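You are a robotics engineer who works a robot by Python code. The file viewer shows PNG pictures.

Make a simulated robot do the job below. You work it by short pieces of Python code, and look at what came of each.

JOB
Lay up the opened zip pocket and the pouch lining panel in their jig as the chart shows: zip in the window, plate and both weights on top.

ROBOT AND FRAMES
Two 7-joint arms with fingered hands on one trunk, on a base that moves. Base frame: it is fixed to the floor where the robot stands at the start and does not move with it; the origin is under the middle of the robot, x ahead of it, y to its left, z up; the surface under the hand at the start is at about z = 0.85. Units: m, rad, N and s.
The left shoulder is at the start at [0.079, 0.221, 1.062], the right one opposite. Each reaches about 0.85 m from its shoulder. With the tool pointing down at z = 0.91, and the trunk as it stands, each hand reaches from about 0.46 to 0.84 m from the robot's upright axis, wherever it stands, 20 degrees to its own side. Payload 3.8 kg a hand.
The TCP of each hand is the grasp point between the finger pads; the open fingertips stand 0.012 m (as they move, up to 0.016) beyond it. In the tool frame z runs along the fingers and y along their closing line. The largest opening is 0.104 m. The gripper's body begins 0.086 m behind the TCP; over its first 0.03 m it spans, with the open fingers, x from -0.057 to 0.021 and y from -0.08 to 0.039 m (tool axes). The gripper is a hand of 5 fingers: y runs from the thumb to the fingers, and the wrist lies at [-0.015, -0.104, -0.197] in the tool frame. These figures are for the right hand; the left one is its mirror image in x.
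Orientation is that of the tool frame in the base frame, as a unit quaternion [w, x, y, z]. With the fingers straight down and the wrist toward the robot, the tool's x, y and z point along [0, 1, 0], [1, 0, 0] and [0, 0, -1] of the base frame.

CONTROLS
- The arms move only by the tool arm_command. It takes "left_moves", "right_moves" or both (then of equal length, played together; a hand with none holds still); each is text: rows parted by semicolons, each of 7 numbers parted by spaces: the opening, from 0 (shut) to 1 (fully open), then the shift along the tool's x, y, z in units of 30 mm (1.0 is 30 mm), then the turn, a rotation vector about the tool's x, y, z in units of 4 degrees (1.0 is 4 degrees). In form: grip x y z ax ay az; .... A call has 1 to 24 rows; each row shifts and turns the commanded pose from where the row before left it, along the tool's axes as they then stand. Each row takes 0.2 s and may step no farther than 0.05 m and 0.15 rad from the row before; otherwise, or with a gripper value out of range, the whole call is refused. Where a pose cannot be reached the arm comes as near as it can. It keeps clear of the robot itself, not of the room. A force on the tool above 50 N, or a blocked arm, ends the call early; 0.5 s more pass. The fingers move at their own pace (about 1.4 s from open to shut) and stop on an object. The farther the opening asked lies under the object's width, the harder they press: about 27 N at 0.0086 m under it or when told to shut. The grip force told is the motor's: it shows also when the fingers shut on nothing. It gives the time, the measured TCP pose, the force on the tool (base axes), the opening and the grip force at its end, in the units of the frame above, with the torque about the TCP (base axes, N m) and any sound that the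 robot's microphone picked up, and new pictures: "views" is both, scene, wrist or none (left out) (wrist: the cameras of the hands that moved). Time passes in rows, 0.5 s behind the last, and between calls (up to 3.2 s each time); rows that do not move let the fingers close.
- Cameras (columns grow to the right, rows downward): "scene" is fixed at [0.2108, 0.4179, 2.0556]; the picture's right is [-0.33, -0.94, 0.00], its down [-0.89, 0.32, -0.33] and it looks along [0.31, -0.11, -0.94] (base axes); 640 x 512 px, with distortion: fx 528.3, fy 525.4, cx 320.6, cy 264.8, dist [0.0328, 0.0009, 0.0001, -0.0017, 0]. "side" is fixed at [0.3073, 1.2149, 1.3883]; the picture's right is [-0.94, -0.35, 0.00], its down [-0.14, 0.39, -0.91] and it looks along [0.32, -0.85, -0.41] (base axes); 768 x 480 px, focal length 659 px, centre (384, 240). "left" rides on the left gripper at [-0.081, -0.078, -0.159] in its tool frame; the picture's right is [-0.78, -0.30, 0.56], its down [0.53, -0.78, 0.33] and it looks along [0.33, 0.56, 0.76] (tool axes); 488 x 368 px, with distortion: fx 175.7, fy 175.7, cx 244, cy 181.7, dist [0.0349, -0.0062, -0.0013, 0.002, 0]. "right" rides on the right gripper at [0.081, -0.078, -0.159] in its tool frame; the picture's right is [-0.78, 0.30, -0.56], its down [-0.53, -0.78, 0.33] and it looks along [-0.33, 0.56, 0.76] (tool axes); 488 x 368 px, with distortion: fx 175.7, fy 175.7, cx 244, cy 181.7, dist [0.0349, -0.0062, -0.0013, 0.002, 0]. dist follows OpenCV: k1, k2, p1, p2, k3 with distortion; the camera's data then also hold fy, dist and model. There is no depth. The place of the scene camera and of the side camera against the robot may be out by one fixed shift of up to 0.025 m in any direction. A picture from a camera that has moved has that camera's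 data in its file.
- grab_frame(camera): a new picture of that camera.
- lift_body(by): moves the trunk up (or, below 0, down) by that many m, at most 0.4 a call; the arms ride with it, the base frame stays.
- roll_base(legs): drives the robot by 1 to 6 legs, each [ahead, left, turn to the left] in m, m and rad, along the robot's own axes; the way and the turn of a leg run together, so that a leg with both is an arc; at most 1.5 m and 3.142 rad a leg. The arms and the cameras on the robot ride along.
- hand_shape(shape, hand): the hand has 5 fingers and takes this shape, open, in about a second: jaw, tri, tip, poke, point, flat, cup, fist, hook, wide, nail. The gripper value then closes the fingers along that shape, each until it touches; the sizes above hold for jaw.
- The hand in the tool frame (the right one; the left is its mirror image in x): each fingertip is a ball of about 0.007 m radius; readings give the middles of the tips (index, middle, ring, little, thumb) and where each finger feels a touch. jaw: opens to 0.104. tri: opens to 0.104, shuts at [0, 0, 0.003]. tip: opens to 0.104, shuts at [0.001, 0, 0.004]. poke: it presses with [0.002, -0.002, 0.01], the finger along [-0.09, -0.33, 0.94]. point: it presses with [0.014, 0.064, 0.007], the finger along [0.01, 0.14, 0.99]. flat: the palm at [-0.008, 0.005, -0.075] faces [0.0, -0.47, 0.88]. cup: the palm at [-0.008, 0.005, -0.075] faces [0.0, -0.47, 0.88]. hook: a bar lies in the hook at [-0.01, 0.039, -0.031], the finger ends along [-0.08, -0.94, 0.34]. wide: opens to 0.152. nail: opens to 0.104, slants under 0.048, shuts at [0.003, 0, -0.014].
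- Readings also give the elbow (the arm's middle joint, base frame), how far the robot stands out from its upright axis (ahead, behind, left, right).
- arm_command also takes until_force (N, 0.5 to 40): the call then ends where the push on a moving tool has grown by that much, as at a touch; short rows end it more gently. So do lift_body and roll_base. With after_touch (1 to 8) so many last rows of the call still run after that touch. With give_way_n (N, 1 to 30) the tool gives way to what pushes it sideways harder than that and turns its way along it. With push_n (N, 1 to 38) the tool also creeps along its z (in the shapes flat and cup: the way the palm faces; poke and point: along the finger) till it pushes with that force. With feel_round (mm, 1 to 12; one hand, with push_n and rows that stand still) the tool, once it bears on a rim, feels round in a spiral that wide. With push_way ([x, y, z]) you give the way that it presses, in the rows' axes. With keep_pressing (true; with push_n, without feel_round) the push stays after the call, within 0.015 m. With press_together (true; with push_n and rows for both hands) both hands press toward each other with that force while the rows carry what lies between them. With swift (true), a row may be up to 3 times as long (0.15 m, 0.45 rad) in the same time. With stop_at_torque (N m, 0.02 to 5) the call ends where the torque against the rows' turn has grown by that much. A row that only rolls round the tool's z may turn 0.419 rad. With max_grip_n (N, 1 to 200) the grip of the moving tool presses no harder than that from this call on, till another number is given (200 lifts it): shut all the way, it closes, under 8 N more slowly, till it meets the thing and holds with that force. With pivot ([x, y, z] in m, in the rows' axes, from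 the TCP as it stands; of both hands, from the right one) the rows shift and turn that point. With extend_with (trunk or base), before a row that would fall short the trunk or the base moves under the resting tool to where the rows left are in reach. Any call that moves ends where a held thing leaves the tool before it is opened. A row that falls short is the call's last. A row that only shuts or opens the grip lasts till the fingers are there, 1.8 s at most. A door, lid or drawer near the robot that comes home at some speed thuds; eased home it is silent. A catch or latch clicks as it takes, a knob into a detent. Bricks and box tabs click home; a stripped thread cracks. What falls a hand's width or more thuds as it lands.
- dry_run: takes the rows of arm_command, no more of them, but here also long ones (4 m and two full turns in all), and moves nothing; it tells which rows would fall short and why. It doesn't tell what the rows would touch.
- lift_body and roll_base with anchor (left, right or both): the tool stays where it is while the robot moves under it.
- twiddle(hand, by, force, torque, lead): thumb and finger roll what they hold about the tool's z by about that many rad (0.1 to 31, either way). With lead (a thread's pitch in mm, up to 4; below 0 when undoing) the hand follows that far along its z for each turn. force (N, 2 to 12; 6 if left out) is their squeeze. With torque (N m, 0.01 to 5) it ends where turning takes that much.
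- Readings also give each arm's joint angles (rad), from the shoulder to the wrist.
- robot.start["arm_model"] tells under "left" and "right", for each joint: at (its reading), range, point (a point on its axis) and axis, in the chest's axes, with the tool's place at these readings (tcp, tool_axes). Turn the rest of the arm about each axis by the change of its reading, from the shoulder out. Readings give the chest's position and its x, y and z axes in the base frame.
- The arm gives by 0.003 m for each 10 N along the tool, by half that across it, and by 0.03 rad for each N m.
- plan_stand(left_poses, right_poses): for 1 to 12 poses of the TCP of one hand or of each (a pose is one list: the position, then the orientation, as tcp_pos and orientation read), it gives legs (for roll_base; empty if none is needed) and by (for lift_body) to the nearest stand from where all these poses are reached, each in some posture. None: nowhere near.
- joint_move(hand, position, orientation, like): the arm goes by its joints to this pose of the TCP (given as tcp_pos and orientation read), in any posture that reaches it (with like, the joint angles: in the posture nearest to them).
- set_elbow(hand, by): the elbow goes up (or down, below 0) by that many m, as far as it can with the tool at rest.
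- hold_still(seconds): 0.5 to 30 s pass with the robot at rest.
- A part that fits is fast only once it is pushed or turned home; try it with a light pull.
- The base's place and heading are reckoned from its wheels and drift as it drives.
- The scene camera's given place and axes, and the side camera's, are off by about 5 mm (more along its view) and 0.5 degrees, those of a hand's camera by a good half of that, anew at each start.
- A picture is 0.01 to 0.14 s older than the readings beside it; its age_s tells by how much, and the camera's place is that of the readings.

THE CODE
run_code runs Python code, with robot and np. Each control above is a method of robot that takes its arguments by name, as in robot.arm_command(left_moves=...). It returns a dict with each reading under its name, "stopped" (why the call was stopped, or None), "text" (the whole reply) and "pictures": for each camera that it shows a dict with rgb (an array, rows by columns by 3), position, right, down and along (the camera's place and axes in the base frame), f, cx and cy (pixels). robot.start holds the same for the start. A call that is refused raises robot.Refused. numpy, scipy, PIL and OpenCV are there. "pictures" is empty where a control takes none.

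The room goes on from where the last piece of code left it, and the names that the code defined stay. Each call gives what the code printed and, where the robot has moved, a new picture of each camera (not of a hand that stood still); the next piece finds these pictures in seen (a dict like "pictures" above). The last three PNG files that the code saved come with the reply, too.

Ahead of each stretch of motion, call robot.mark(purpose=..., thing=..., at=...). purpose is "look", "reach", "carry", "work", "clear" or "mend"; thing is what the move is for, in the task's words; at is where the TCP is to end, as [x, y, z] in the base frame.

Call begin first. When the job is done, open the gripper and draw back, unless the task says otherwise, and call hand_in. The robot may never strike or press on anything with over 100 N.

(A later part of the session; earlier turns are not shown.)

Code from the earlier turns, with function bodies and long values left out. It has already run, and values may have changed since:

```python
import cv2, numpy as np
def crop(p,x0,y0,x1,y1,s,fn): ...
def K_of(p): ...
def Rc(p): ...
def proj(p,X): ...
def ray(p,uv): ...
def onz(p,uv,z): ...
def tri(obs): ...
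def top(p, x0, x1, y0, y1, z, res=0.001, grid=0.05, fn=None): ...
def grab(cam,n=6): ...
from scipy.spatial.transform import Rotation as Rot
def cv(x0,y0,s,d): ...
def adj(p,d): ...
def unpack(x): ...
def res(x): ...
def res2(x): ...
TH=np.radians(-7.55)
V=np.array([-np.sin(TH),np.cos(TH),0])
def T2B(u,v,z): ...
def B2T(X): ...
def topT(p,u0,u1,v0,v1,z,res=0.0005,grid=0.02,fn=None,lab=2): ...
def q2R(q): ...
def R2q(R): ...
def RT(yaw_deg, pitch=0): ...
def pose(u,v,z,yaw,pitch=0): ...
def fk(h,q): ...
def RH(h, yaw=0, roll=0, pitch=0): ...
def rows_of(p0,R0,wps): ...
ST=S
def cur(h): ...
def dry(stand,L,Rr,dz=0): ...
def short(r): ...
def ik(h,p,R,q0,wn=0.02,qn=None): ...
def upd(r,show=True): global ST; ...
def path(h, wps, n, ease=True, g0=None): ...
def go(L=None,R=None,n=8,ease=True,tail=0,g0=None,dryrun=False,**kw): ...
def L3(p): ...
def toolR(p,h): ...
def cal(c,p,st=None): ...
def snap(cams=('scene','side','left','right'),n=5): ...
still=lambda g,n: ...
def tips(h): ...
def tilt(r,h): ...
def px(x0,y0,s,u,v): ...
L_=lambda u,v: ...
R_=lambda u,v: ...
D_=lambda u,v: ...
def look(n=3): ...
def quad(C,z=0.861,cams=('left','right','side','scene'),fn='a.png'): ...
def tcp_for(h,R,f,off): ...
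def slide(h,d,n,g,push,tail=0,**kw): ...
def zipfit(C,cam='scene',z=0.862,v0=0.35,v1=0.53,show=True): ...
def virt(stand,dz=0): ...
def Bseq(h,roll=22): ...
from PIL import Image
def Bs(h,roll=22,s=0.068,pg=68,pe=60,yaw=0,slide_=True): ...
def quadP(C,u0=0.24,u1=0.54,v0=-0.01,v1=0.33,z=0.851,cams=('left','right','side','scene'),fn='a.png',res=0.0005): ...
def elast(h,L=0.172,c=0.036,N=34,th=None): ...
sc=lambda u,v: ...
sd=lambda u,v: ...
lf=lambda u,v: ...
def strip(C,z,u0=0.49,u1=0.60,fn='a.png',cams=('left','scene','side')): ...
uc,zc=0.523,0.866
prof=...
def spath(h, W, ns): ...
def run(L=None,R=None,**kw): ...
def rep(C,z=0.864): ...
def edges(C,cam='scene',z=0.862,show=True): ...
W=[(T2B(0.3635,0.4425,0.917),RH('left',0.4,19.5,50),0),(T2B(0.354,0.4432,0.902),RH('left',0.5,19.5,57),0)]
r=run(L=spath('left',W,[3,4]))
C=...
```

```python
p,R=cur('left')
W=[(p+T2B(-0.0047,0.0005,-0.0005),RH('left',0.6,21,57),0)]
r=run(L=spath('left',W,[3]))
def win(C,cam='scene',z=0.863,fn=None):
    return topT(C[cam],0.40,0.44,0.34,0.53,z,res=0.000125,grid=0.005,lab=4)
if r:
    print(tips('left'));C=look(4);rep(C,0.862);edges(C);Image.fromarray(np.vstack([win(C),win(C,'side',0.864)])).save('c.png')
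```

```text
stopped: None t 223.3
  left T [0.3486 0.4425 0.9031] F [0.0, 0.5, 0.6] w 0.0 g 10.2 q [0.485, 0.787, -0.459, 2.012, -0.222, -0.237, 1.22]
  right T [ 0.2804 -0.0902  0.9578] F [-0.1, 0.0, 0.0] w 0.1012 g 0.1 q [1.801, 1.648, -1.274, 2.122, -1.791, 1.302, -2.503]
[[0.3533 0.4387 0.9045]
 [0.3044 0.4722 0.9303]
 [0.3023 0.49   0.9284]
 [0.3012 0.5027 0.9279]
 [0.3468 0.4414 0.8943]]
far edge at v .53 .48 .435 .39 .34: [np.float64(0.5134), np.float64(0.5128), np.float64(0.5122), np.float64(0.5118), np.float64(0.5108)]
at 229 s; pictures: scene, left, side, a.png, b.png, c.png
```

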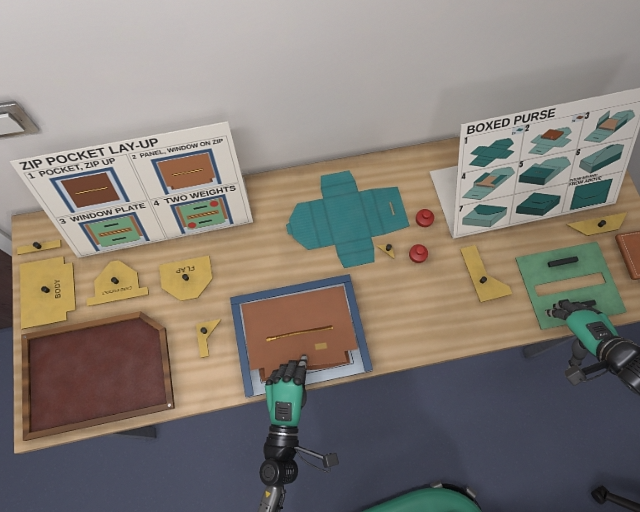

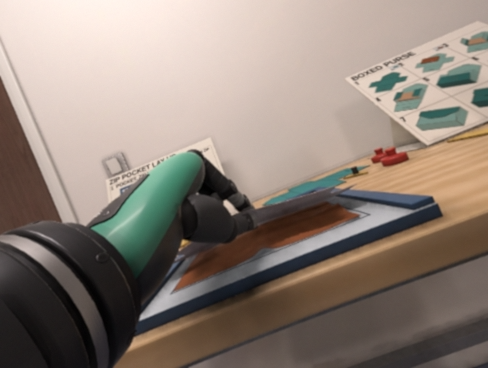

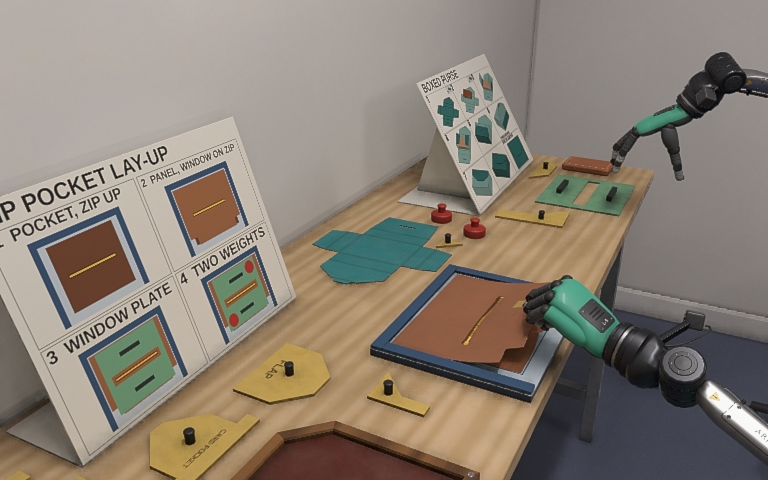

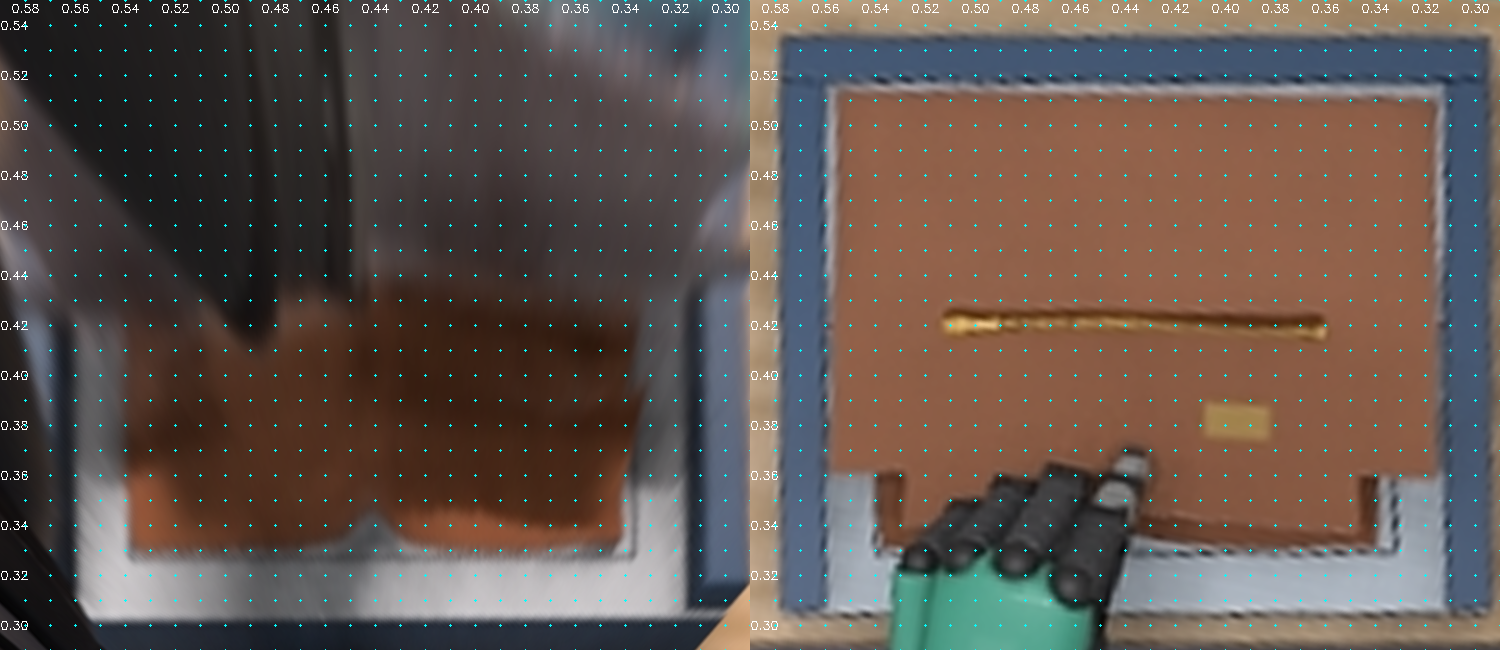

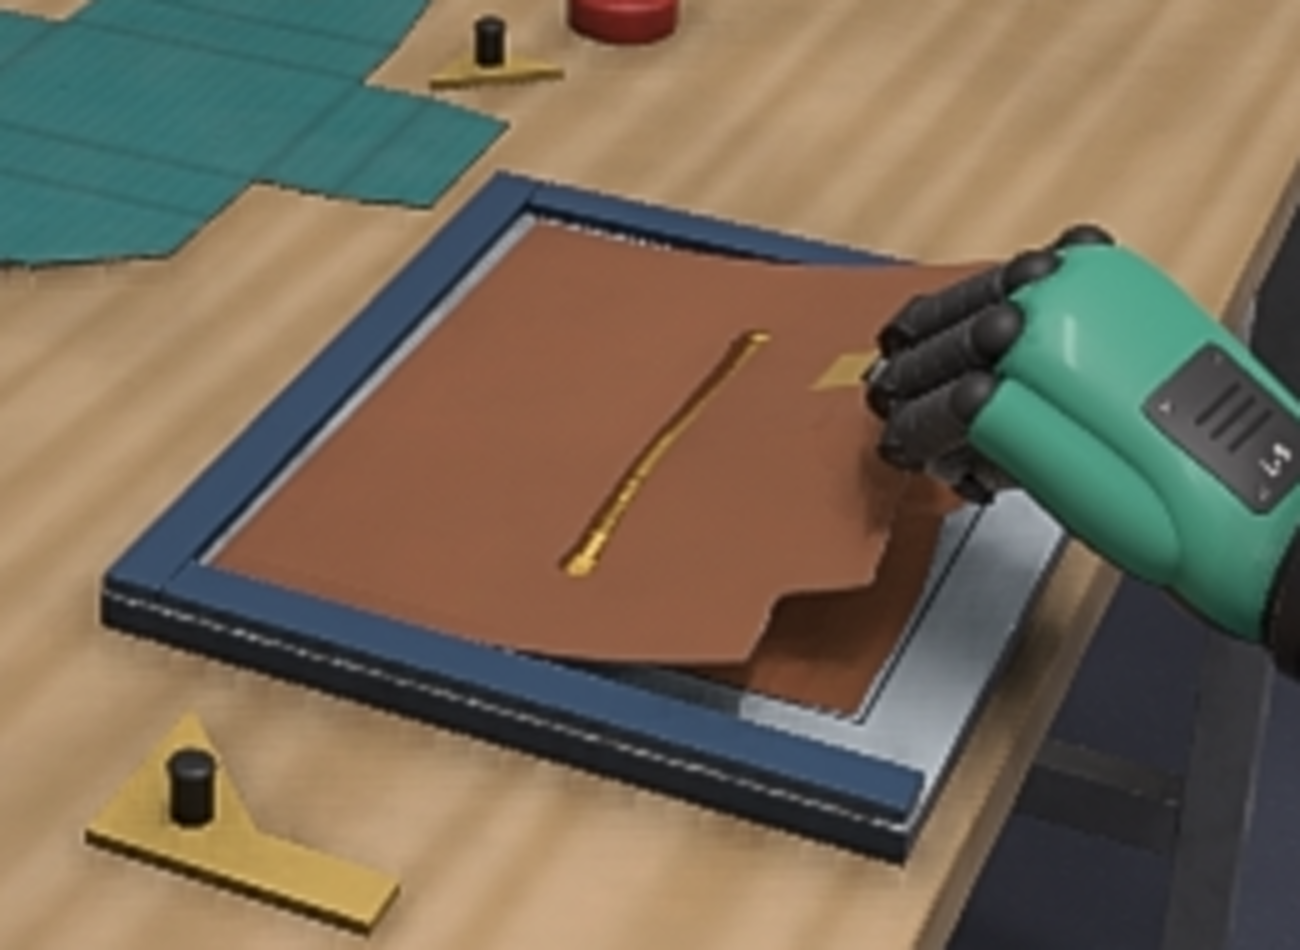

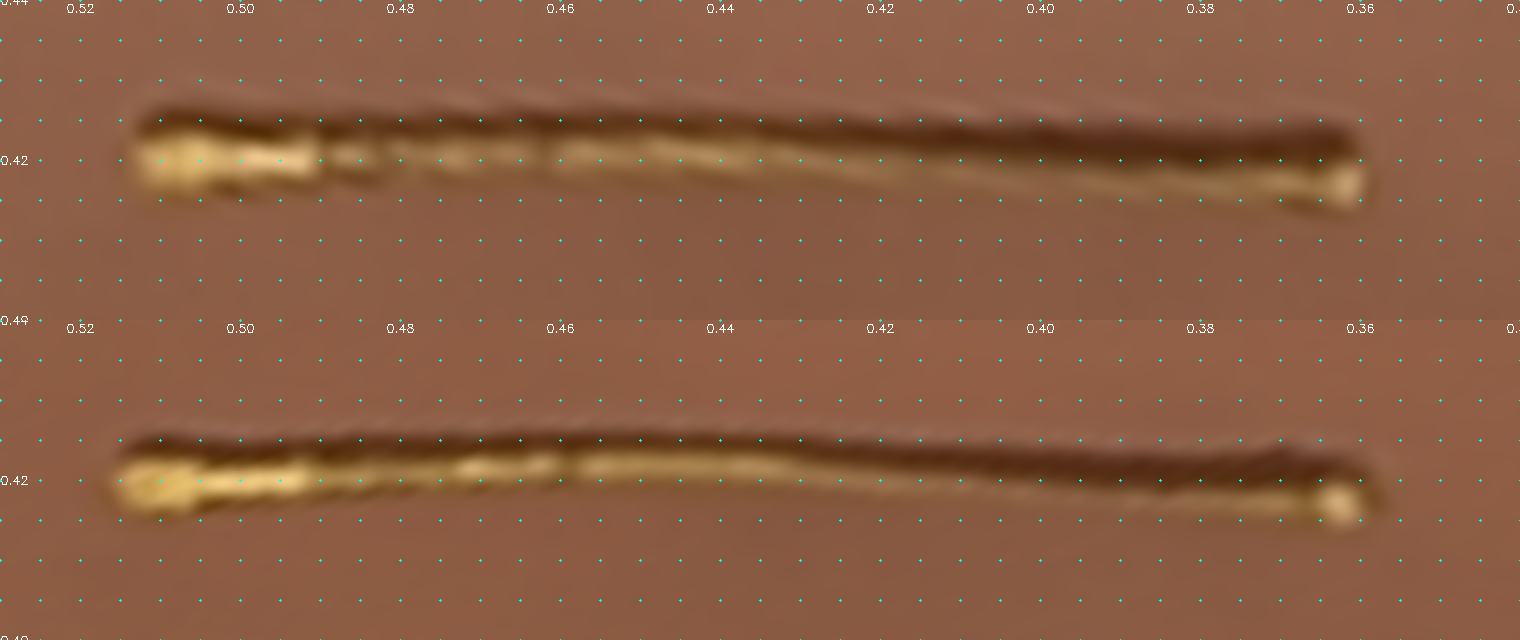

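```python
p,R=cur('left');pe=T2B(0.265,0.55,0.97)
robot.mark(purpose="clear",thing="pouch lining panel",at=[float(x) for x in pe])
W=[(p+T2B(-0.016,0.0,0.010),R,0.22),(p+T2B(-0.045,0.003,0.022),RH('left',0.6,20,53),0.25),(T2B(0.272,0.49,0.955),RH('left',5,15,35),0.3),(pe,RH('left',10,10,18),0.35)]
L=[(p,R,0.22)]+spath('left',W,[2,2,4,5])
r=run(L=L)
if r:
    C=look(4);rep(C,0.862);edges(C);Image.fromarray(np.vstack([win(C),win(C,'side',0.864),win(C,'left',0.864)])).save('c.png')
```

```text
stopped: None t 234.1
  left T [0.2668 0.5516 0.9704] F [0.1, -1.1, -0.4] w 0.0373 g 0.1 q [1.025, 1.382, -0.564, 2.077, 1.421, -0.871, 0.377]
  right T [ 0.2805 -0.0902  0.9578] F [0.5, -1.2, -0.2] w 0.1012 g 0.0 q [1.801, 1.648, -1.274, 2.122, -1.791, 1.302, -2.503]
far edge at v .53 .48 .435 .39 .34: [np.float64(0.5134), np.float64(0.5124), np.float64(0.5114), np.float64(0.5104), np.float64(0.5084)]
at 234 s; pictures: scene, left, side, a.png, b.png, c.png
```

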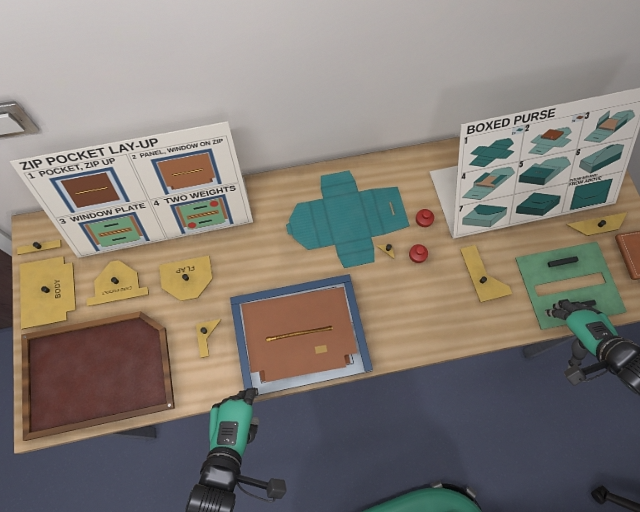

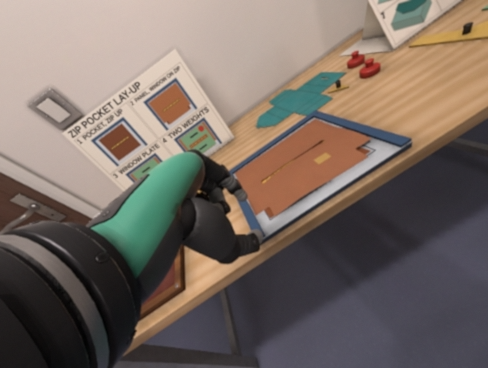

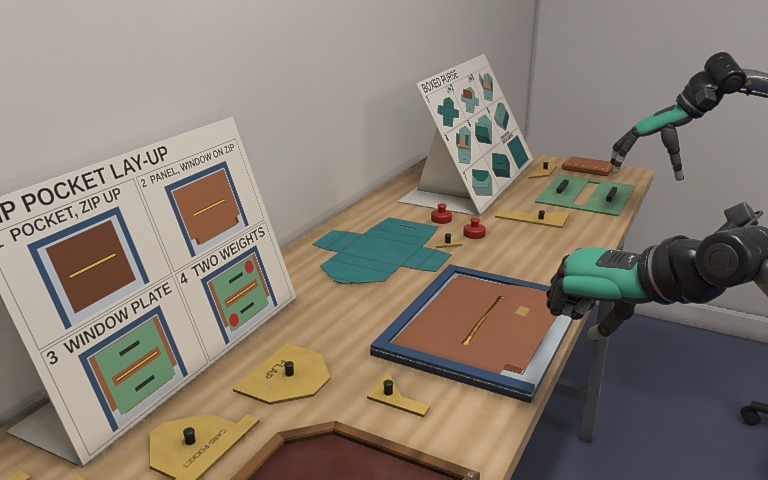

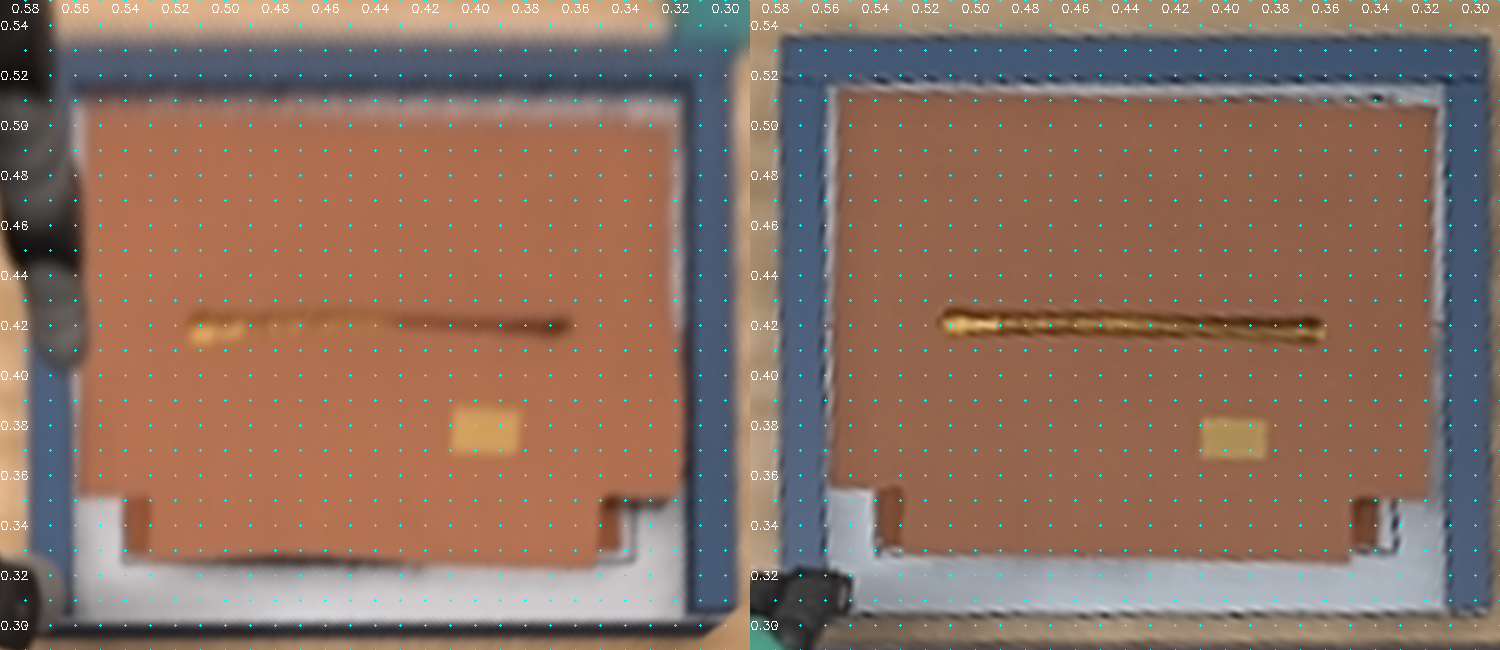

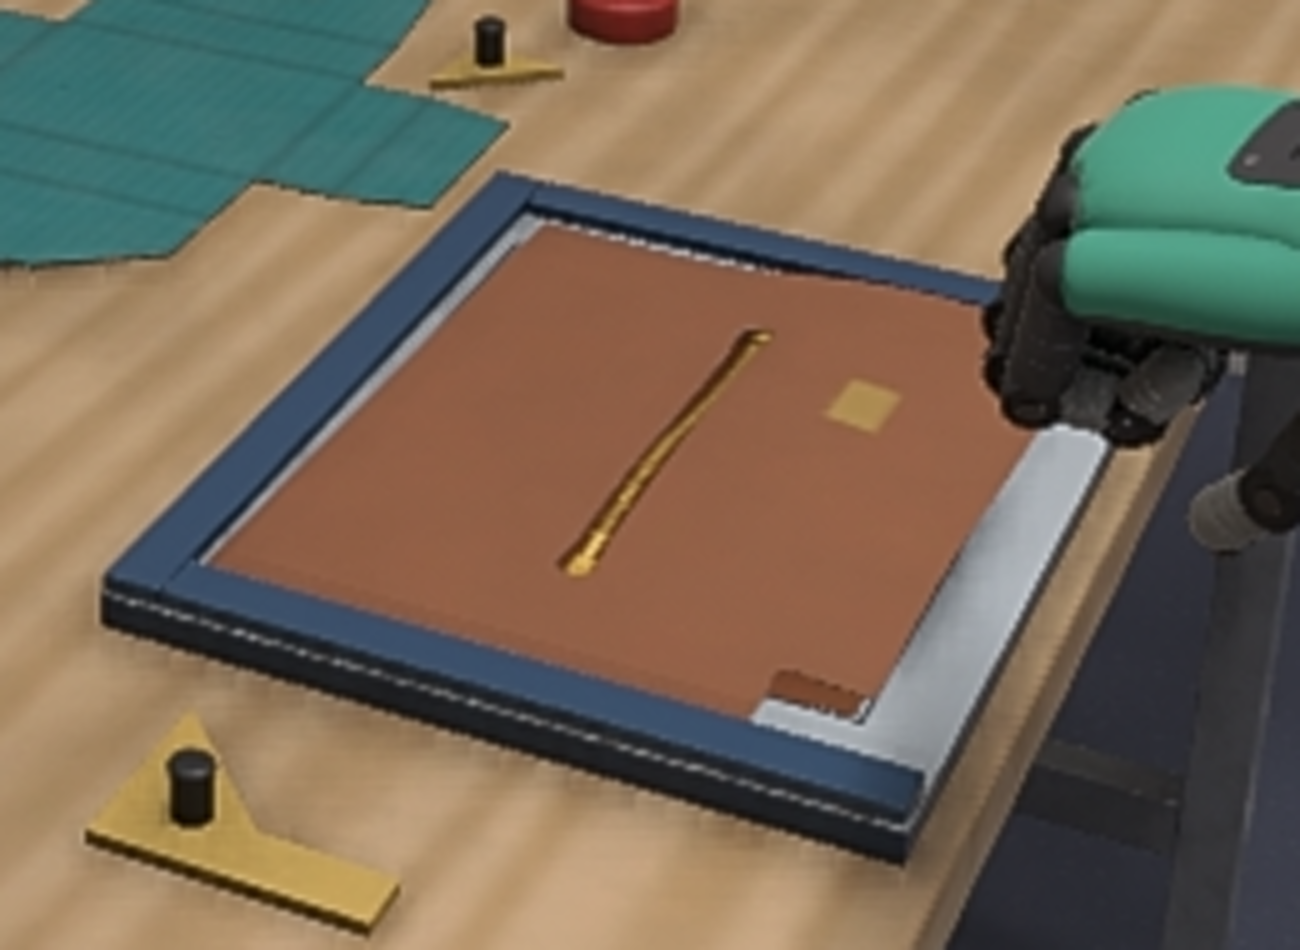

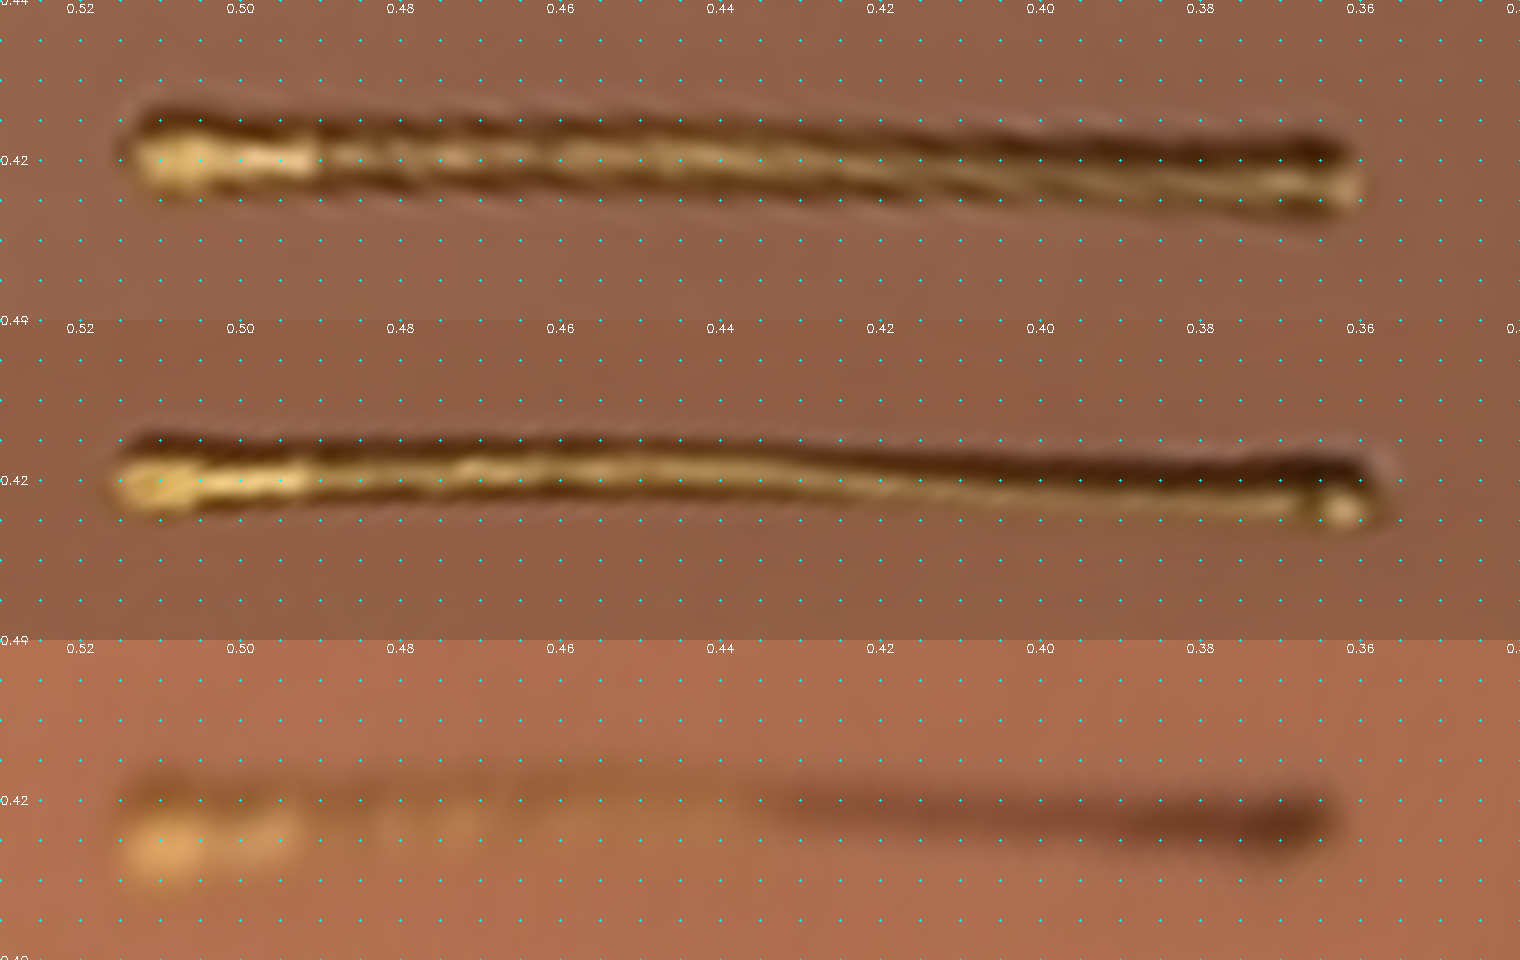

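```python
C2=C
ims=[topT(C[c],0.29,0.53,-0.36,-0.07,0.854,res=0.0004,grid=0.01) for c in ('scene','right','side')]
Image.fromarray(np.hstack(ims[:2])).save('a.png');crop(C['side'],525,160,645,225,12,'b.png');crop(C['right'],200,120,320,270,8,'c.png')
```

```text
at 234 s; pictures: a.png, b.png, c.png
```

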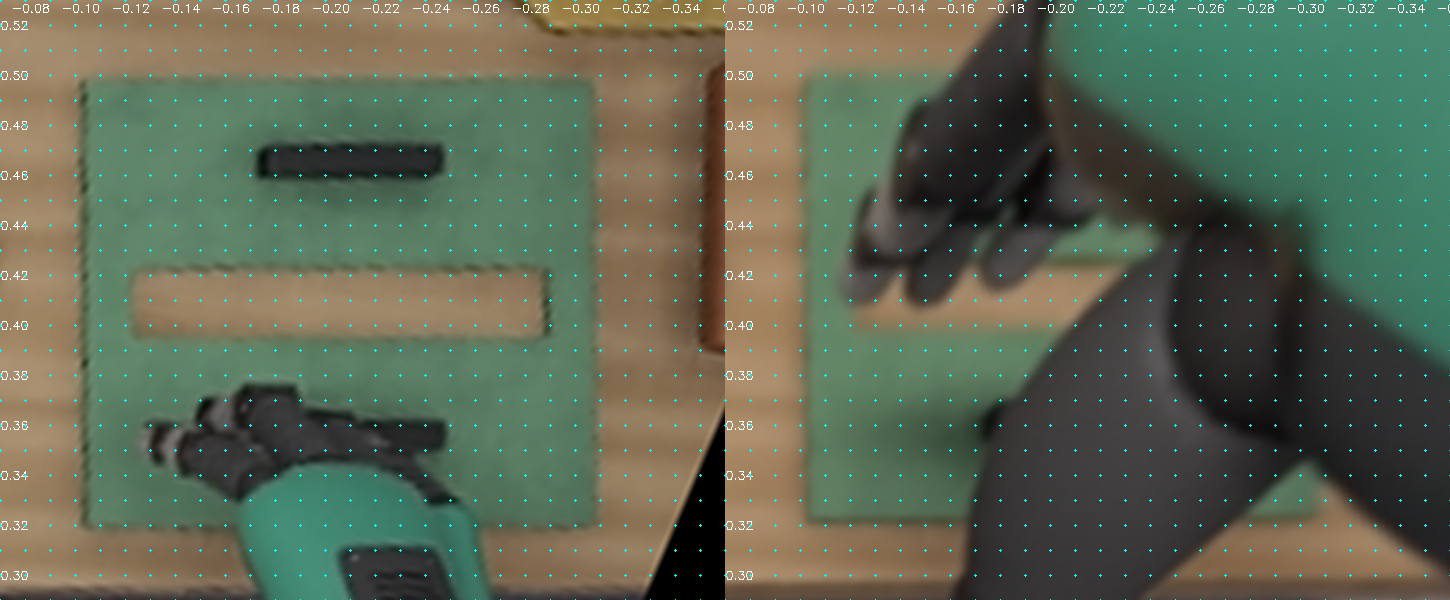

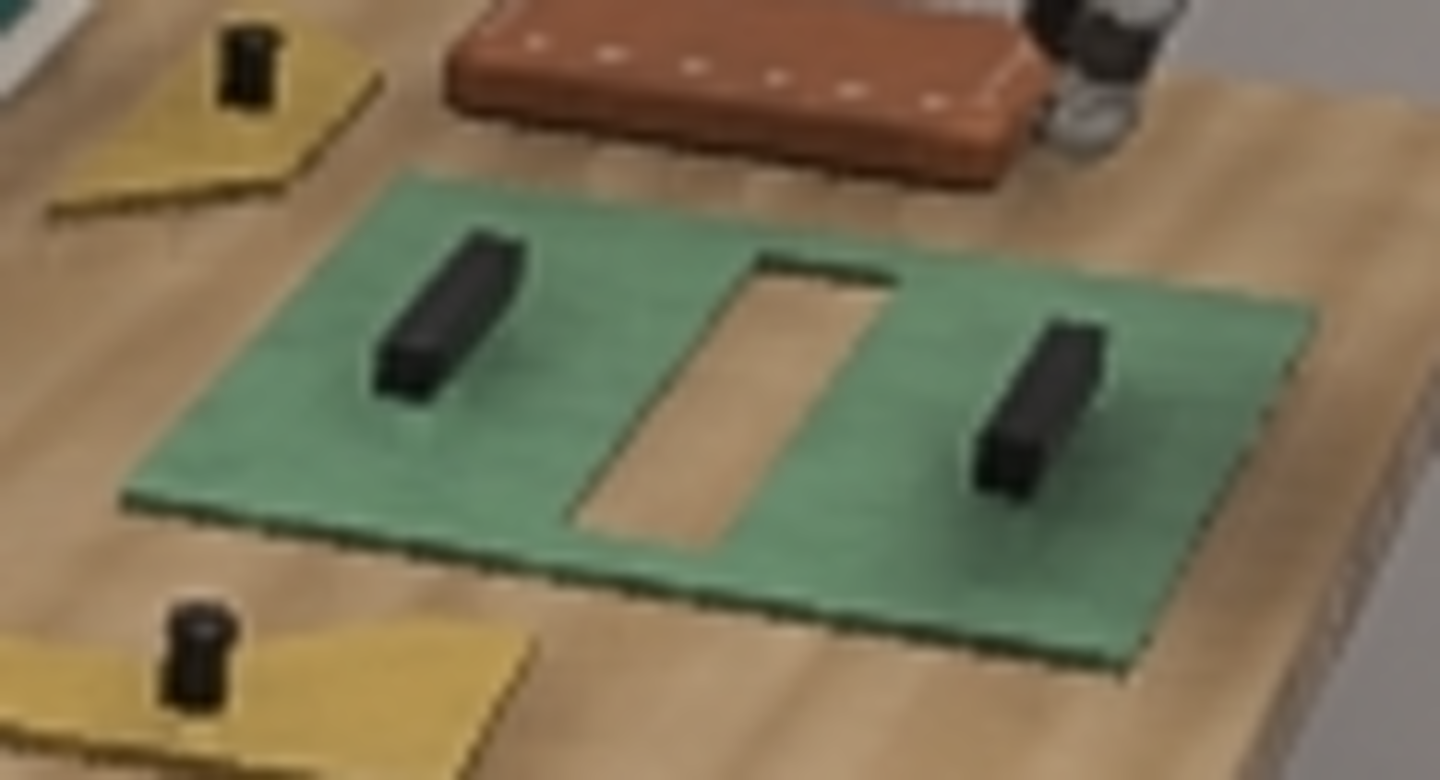

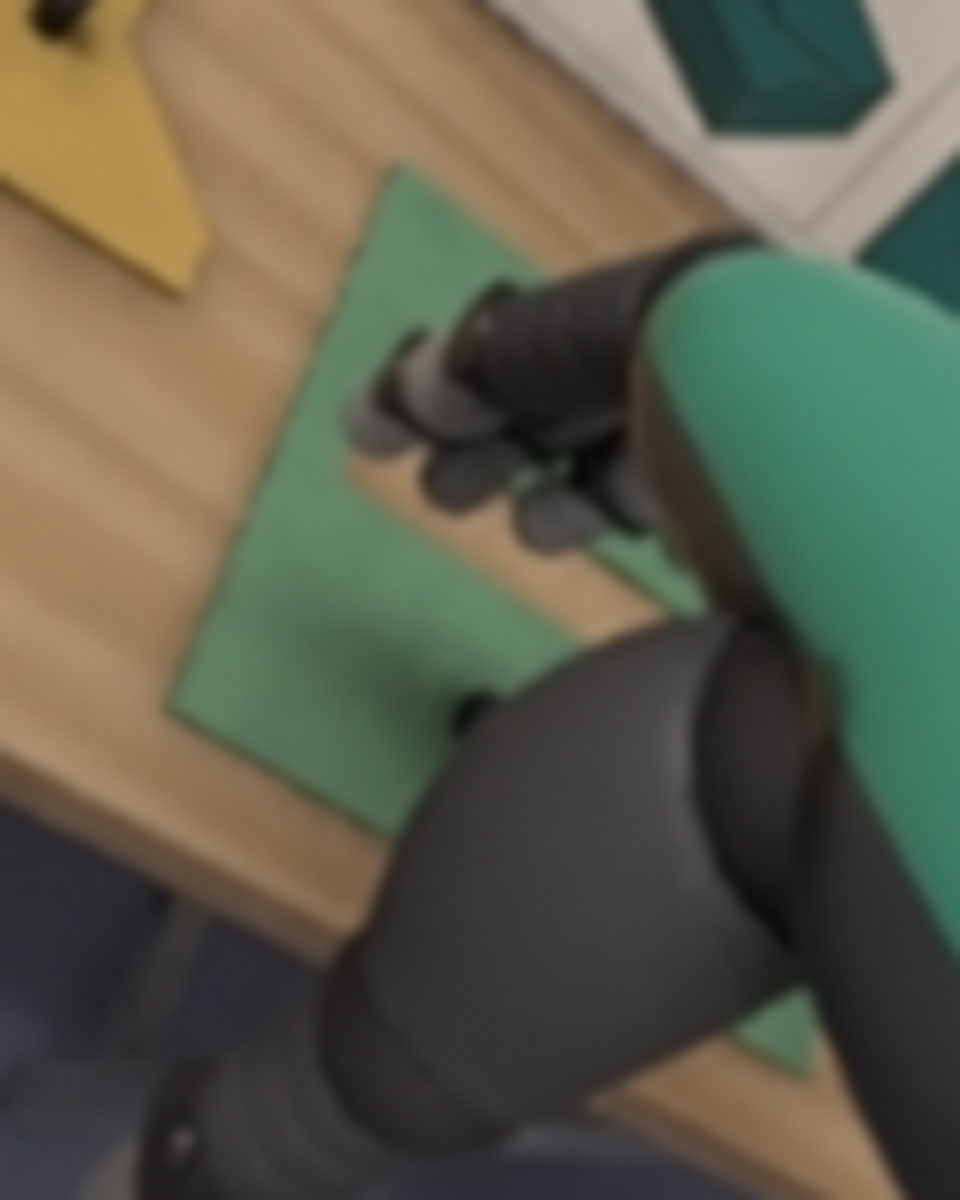

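```python
def onv(p,uv,v):
    d=ray(p,uv)[0];o=np.array(p['position']);t=(v-o@V)/(d@V);return B2T(o+t*d)
for nm,uv,v in [('far top L',(408,352),-0.1722),('far bot L',(402,397),-0.1722),('far top R',(501,236),-0.2408),('near top L',(1008,443),-0.1722),('near bot L',(1003,495),-0.1722),('near top R',(1080,322),-0.2408),('plate FL top',(122,490),-0.1055),('plate FL bot',(122,507),-0.1055),('plate NL top',(1128,660),-0.1055),('plate FR',(408,170),-0.3075),('plate NR',(1320,308),-0.3075)]:
    print(nm,np.round(onv(C['side'],px(525,160,12,*uv),v),4))
def ps(p,R): return [float(x) for x in p]+[float(x) for x in R2q(R)]
R0=RH('right',0,0,0)
pk=[ps(T2B(0.41,-0.2015,0.868),R0),ps(T2B(0.41,-0.2015,0.93),R0)];pl=[ps(T2B(0.4195,0.442,0.88),R0),ps(T2B(0.4195,0.442,0.94),R0)]
Rw_=RH('right',0,0,8)
wt=[ps(T2B(0.555,0.121,0.883),Rw_),ps(T2B(0.641,0.081,0.883),Rw_),ps(T2B(0.641,0.081,0.93),Rw_),ps(T2B(0.48,0.364,0.90),RH('right',25,0,8)),ps(T2B(0.36,0.51,0.90),RH('right',35,0,8))]
for nm,P in dict(pk=pk,pkpl=pk+pl,plwt=pl+wt,all=pk+pl+wt).items():
    r=robot.plan_stand(right_poses=P);print(nm,r['text'])
crop(C['side'],425,195,495,250,18,'a.png')
Image.fromarray(np.hstack([topT(C[c],0.50,0.70,0.03,0.23,0.865,res=0.0003,grid=0.01) for c in ('scene','right')])).save('b.png')
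```

```text
far top L [ 0.4641 -0.1722  0.8647]
far bot L [ 0.4642 -0.1722  0.8557]
far top R [ 0.4636 -0.2408  0.8667]
near top L [ 0.3546 -0.1722  0.8654]
near bot L [ 0.3541 -0.1722  0.8554]
near top R [ 0.3545 -0.2408  0.8669]
plate FL top [ 0.4985 -0.1055  0.8535]
plate FL bot [ 0.4982 -0.1055  0.8502]
plate NL top [ 0.3201 -0.1055  0.8533]
plate FR [ 0.4976 -0.3075  0.855 ]
plate NR [ 0.3196 -0.3075  0.8544]
pk legs: [[0.0, -0.075, 0.0]]
by: 0.0
pkpl legs: [[0.15, 0.0, 0.0]]
by: 0.0
plwt legs: [[0.15, 0.0, 0.0]]
by: 0.0
all legs: [[0.15, 0.0, 0.0]]
by: 0.0
at 234 s; pictures: scene, side, a.png, b.png
```

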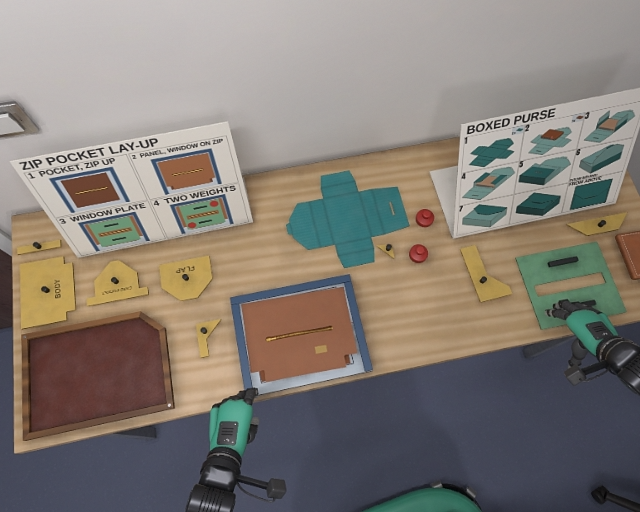

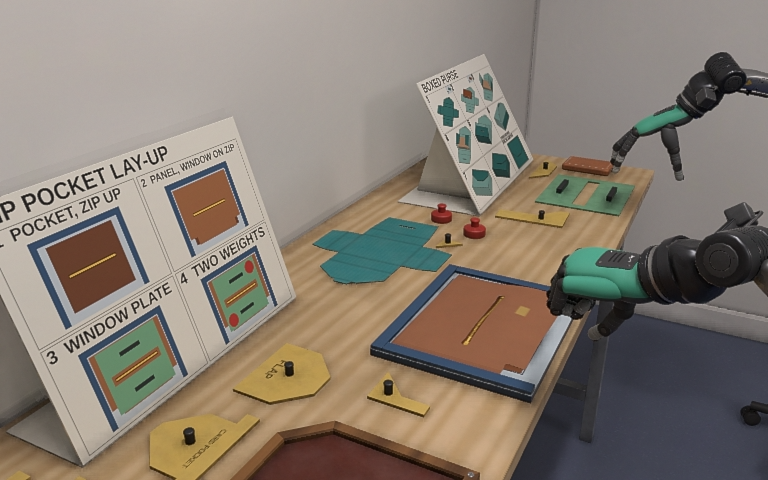

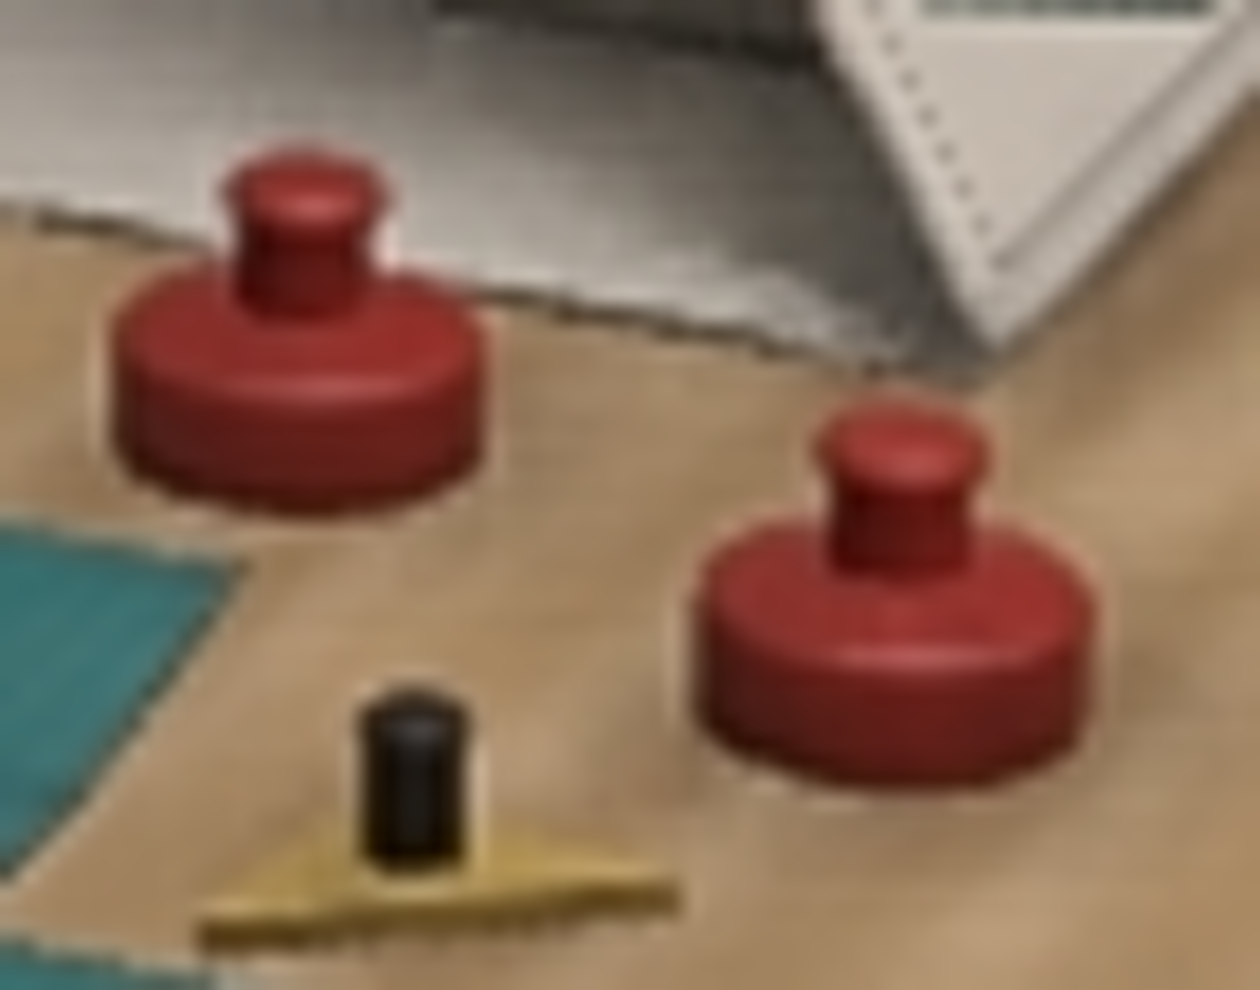

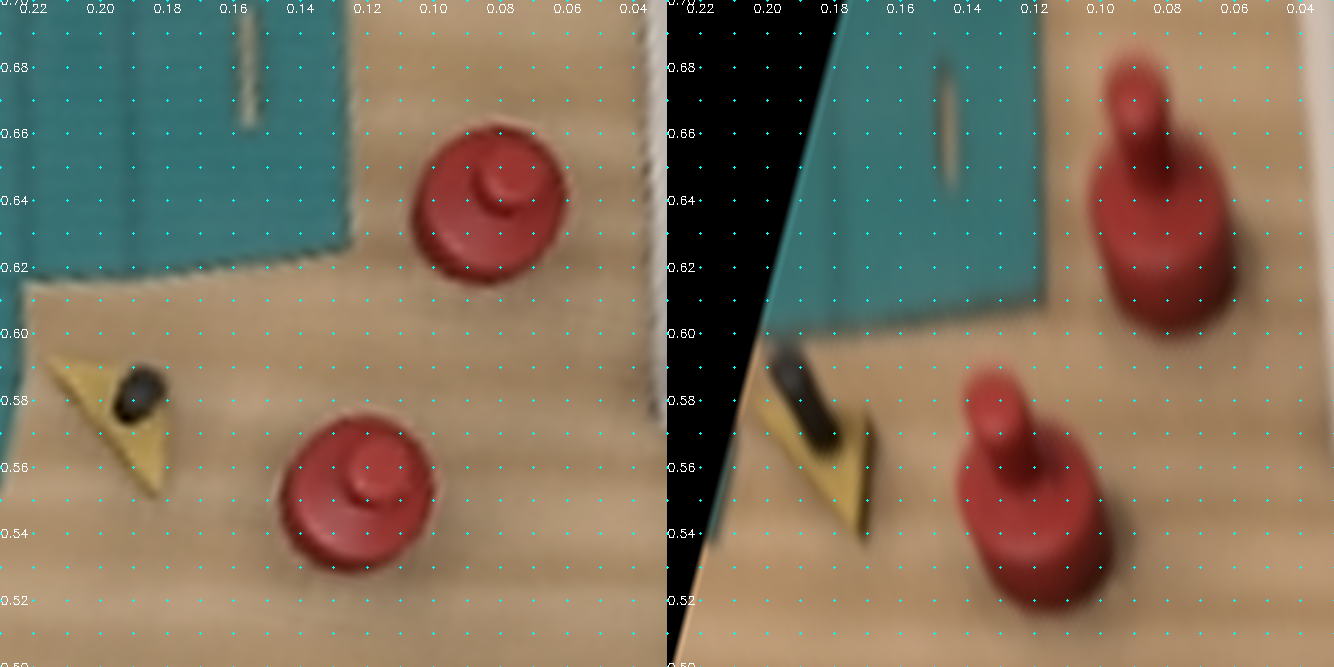

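```python
seqP=[(T2B(0.41,-0.2015,0.94),R0),(T2B(0.41,-0.2015,0.868),R0),(T2B(0.41,-0.2015,0.93),R0),(T2B(0.41,0.0,0.94),R0),(T2B(0.41,0.15,0.94),R0),(T2B(0.41,0.3,0.94),R0),(T2B(0.4195,0.442,0.93),R0),(T2B(0.4195,0.442,0.878),R0),(T2B(0.4195,0.442,0.93),R0)]
seqW=[(T2B(0.555,0.121,0.94),RH('right',15,0,3)),(T2B(0.555,0.121,0.882),RH('right',15,0,3)),(T2B(0.36,0.51,0.94),RH('right',25,0,3)),(T2B(0.36,0.51,0.90),RH('right',25,0,3)),(T2B(0.641,0.081,0.94),RH('right',15,0,3)),(T2B(0.641,0.081,0.882),RH('right',15,0,3)),(T2B(0.48,0.364,0.90),RH('right',25,0,3))]
for st in [(-0.10,0.25,7.9),(-0.10,0.20,7.9),(-0.10,0.22,0),(-0.10,0.16,0),(-0.13,0.20,0),(-0.10,0.22,-8),(-0.08,0.15,7.9)]:
    print(st,short(dry(st,None,[(p,R,1) for p,R in seqP])),short(dry(st,None,[(p,R,1) for p,R in seqW])))
```

```text
(-0.1, 0.25, 7.9) ['every row is in reach'] ['every row is in reach']
(-0.1, 0.2, 7.9) ['every row is in reach'] ['every row is in reach']
(-0.1, 0.22, 0) ['every row is in reach'] ['every row is in reach']
(-0.1, 0.16, 0) ['right hand would fall short: row 7, 8, 9 (row 7: joint 2 at its end (1 is at the shoulder); short by 0.026 m and 0.0 rad; no clear posture reaches the last pose from here; it does with the base 0.071 m ahead and 0.071 to the left; it does with the tool turned by [0.262, 0.0, 0.0] rad about the base axes; with extend_with the robot looks for a place from which the rows are in reach)'] ['right hand would fall short: row 3, 4, 5 (row 3: joint 2 at its end (1 is at the shoulder); short by 0.047 m and 0.017 rad; another posture of the arm reaches the last pose; with extend_with the robot looks for a place from which the rows are in reach)']
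(-0.13, 0.2, 0) ['every row is in reach'] ['right hand would fall short: row 4 (row 4: joint 2 at its end (1 is at the shoulder); short by 0.011 m and 0.0 rad; another posture of the arm reaches the last pose; with extend_with the robot looks for a place from which the rows are in reach)']
(-0.1, 0.22, -8) ['right hand would fall short: row 7, 8, 9 (row 7: joint 2 at its end (1 is at the shoulder); short by 0.016 m and 0.0 rad; no clear posture reaches the last pose from here; it does with the base 0.071 m ahead and 0.071 to the left; it does with the tool turned by [0.157, 0.209, 0.0] rad about the base axes; with extend_with the robot looks for a place from which the rows are in reach)'] ['right hand would fall short: row 3, 4 (row 3: joint 2 at its end (1 is at the shoulder); short by 0.03 m and 0.017 rad; another posture of the arm reaches the last pose; with extend_with the robot looks for a place from which the rows are in reach)']
(-0.08, 0.15, 7.9) ['every row is in reach'] ['every row is in reach']
at 234 s; pictures: scene, side
```

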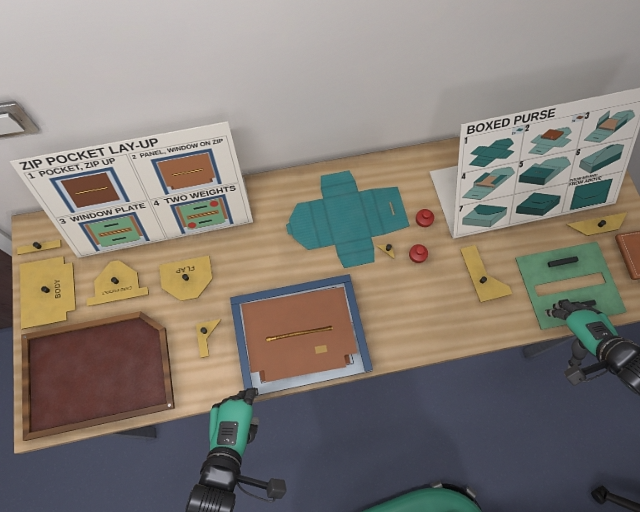

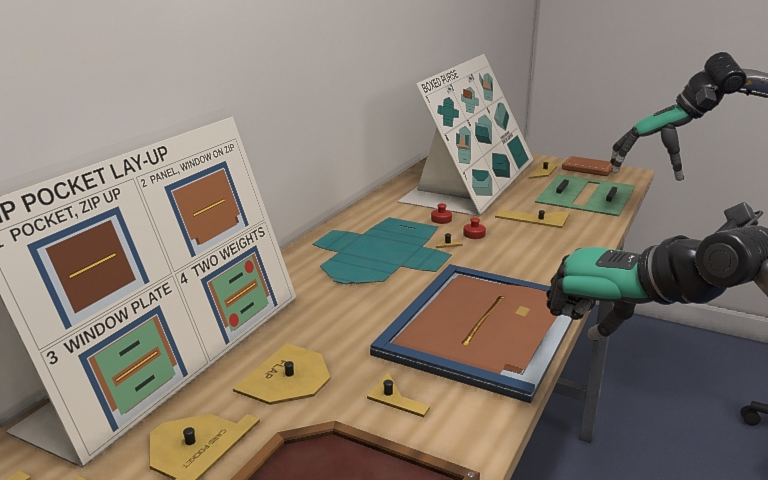

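```python
robot.mark(purpose="reach",thing="window plate",at=[float(x) for x in T2B(0.41,-0.2015,0.868)])
r=upd(robot.roll_base(legs=[[0.145,-0.018,0]]))
b=r['robot x, y, heading'];print(b,B2T([b[0],b[1],0]),np.degrees(b[2]-TH))
r=upd(robot.hand_shape(shape='wide',hand='right'));print(ST['right_fingertips'])
C=look(4);print(upd(robot.hold_still(seconds=0.5),False)['right_fingertips']) if False else None
Image.fromarray(np.hstack([topT(C[c],0.29,0.70,-0.33,0.2,0.854,res=0.0007,grid=0.01) for c in ('scene','right')])).save('a.png');quad(C,0.862,cams=('left','scene'),fn='b.png')
```

```text
stopped: None t 236.3
  left T [0.4119 0.5526 0.9688] F [-0.4, 0.1, -0.6] w 0.0373 g 0.0 q [1.025, 1.382, -0.564, 2.077, 1.417, -0.871, 0.379]
  right T [ 0.4252 -0.0888  0.9576] F [0.5, -0.4, -0.7] w 0.1012 g 0.0 q [1.801, 1.648, -1.274, 2.122, -1.791, 1.302, -2.503]
[-0.0739, 0.2482, 0.002] [-0.10587066  0.23633843  0.        ] 7.664591559026165
stopped: None t 237.2
  left T [0.4115 0.5524 0.969 ] F [-0.5, 0.5, 0.3] w 0.0373 g 0.0 q [1.025, 1.382, -0.564, 2.077, 1.417, -0.871, 0.379]
  right T [ 0.4242 -0.0885  0.9597] F [0.1, -0.1, 0.2] w 0.15 g 0.1 q [1.801, 1.648, -1.274, 2.122, -1.791, 1.302, -2.503]
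[[0.0053, 0.0817, -0.0138], [-0.0114, 0.0825, -0.0117], [-0.0276, 0.0804, -0.0154], [-0.0452, 0.0753, -0.034], [0.0, -0.0829, -0.0141]]
at 237 s; pictures: scene, right, left, side, a.png, b.png
```

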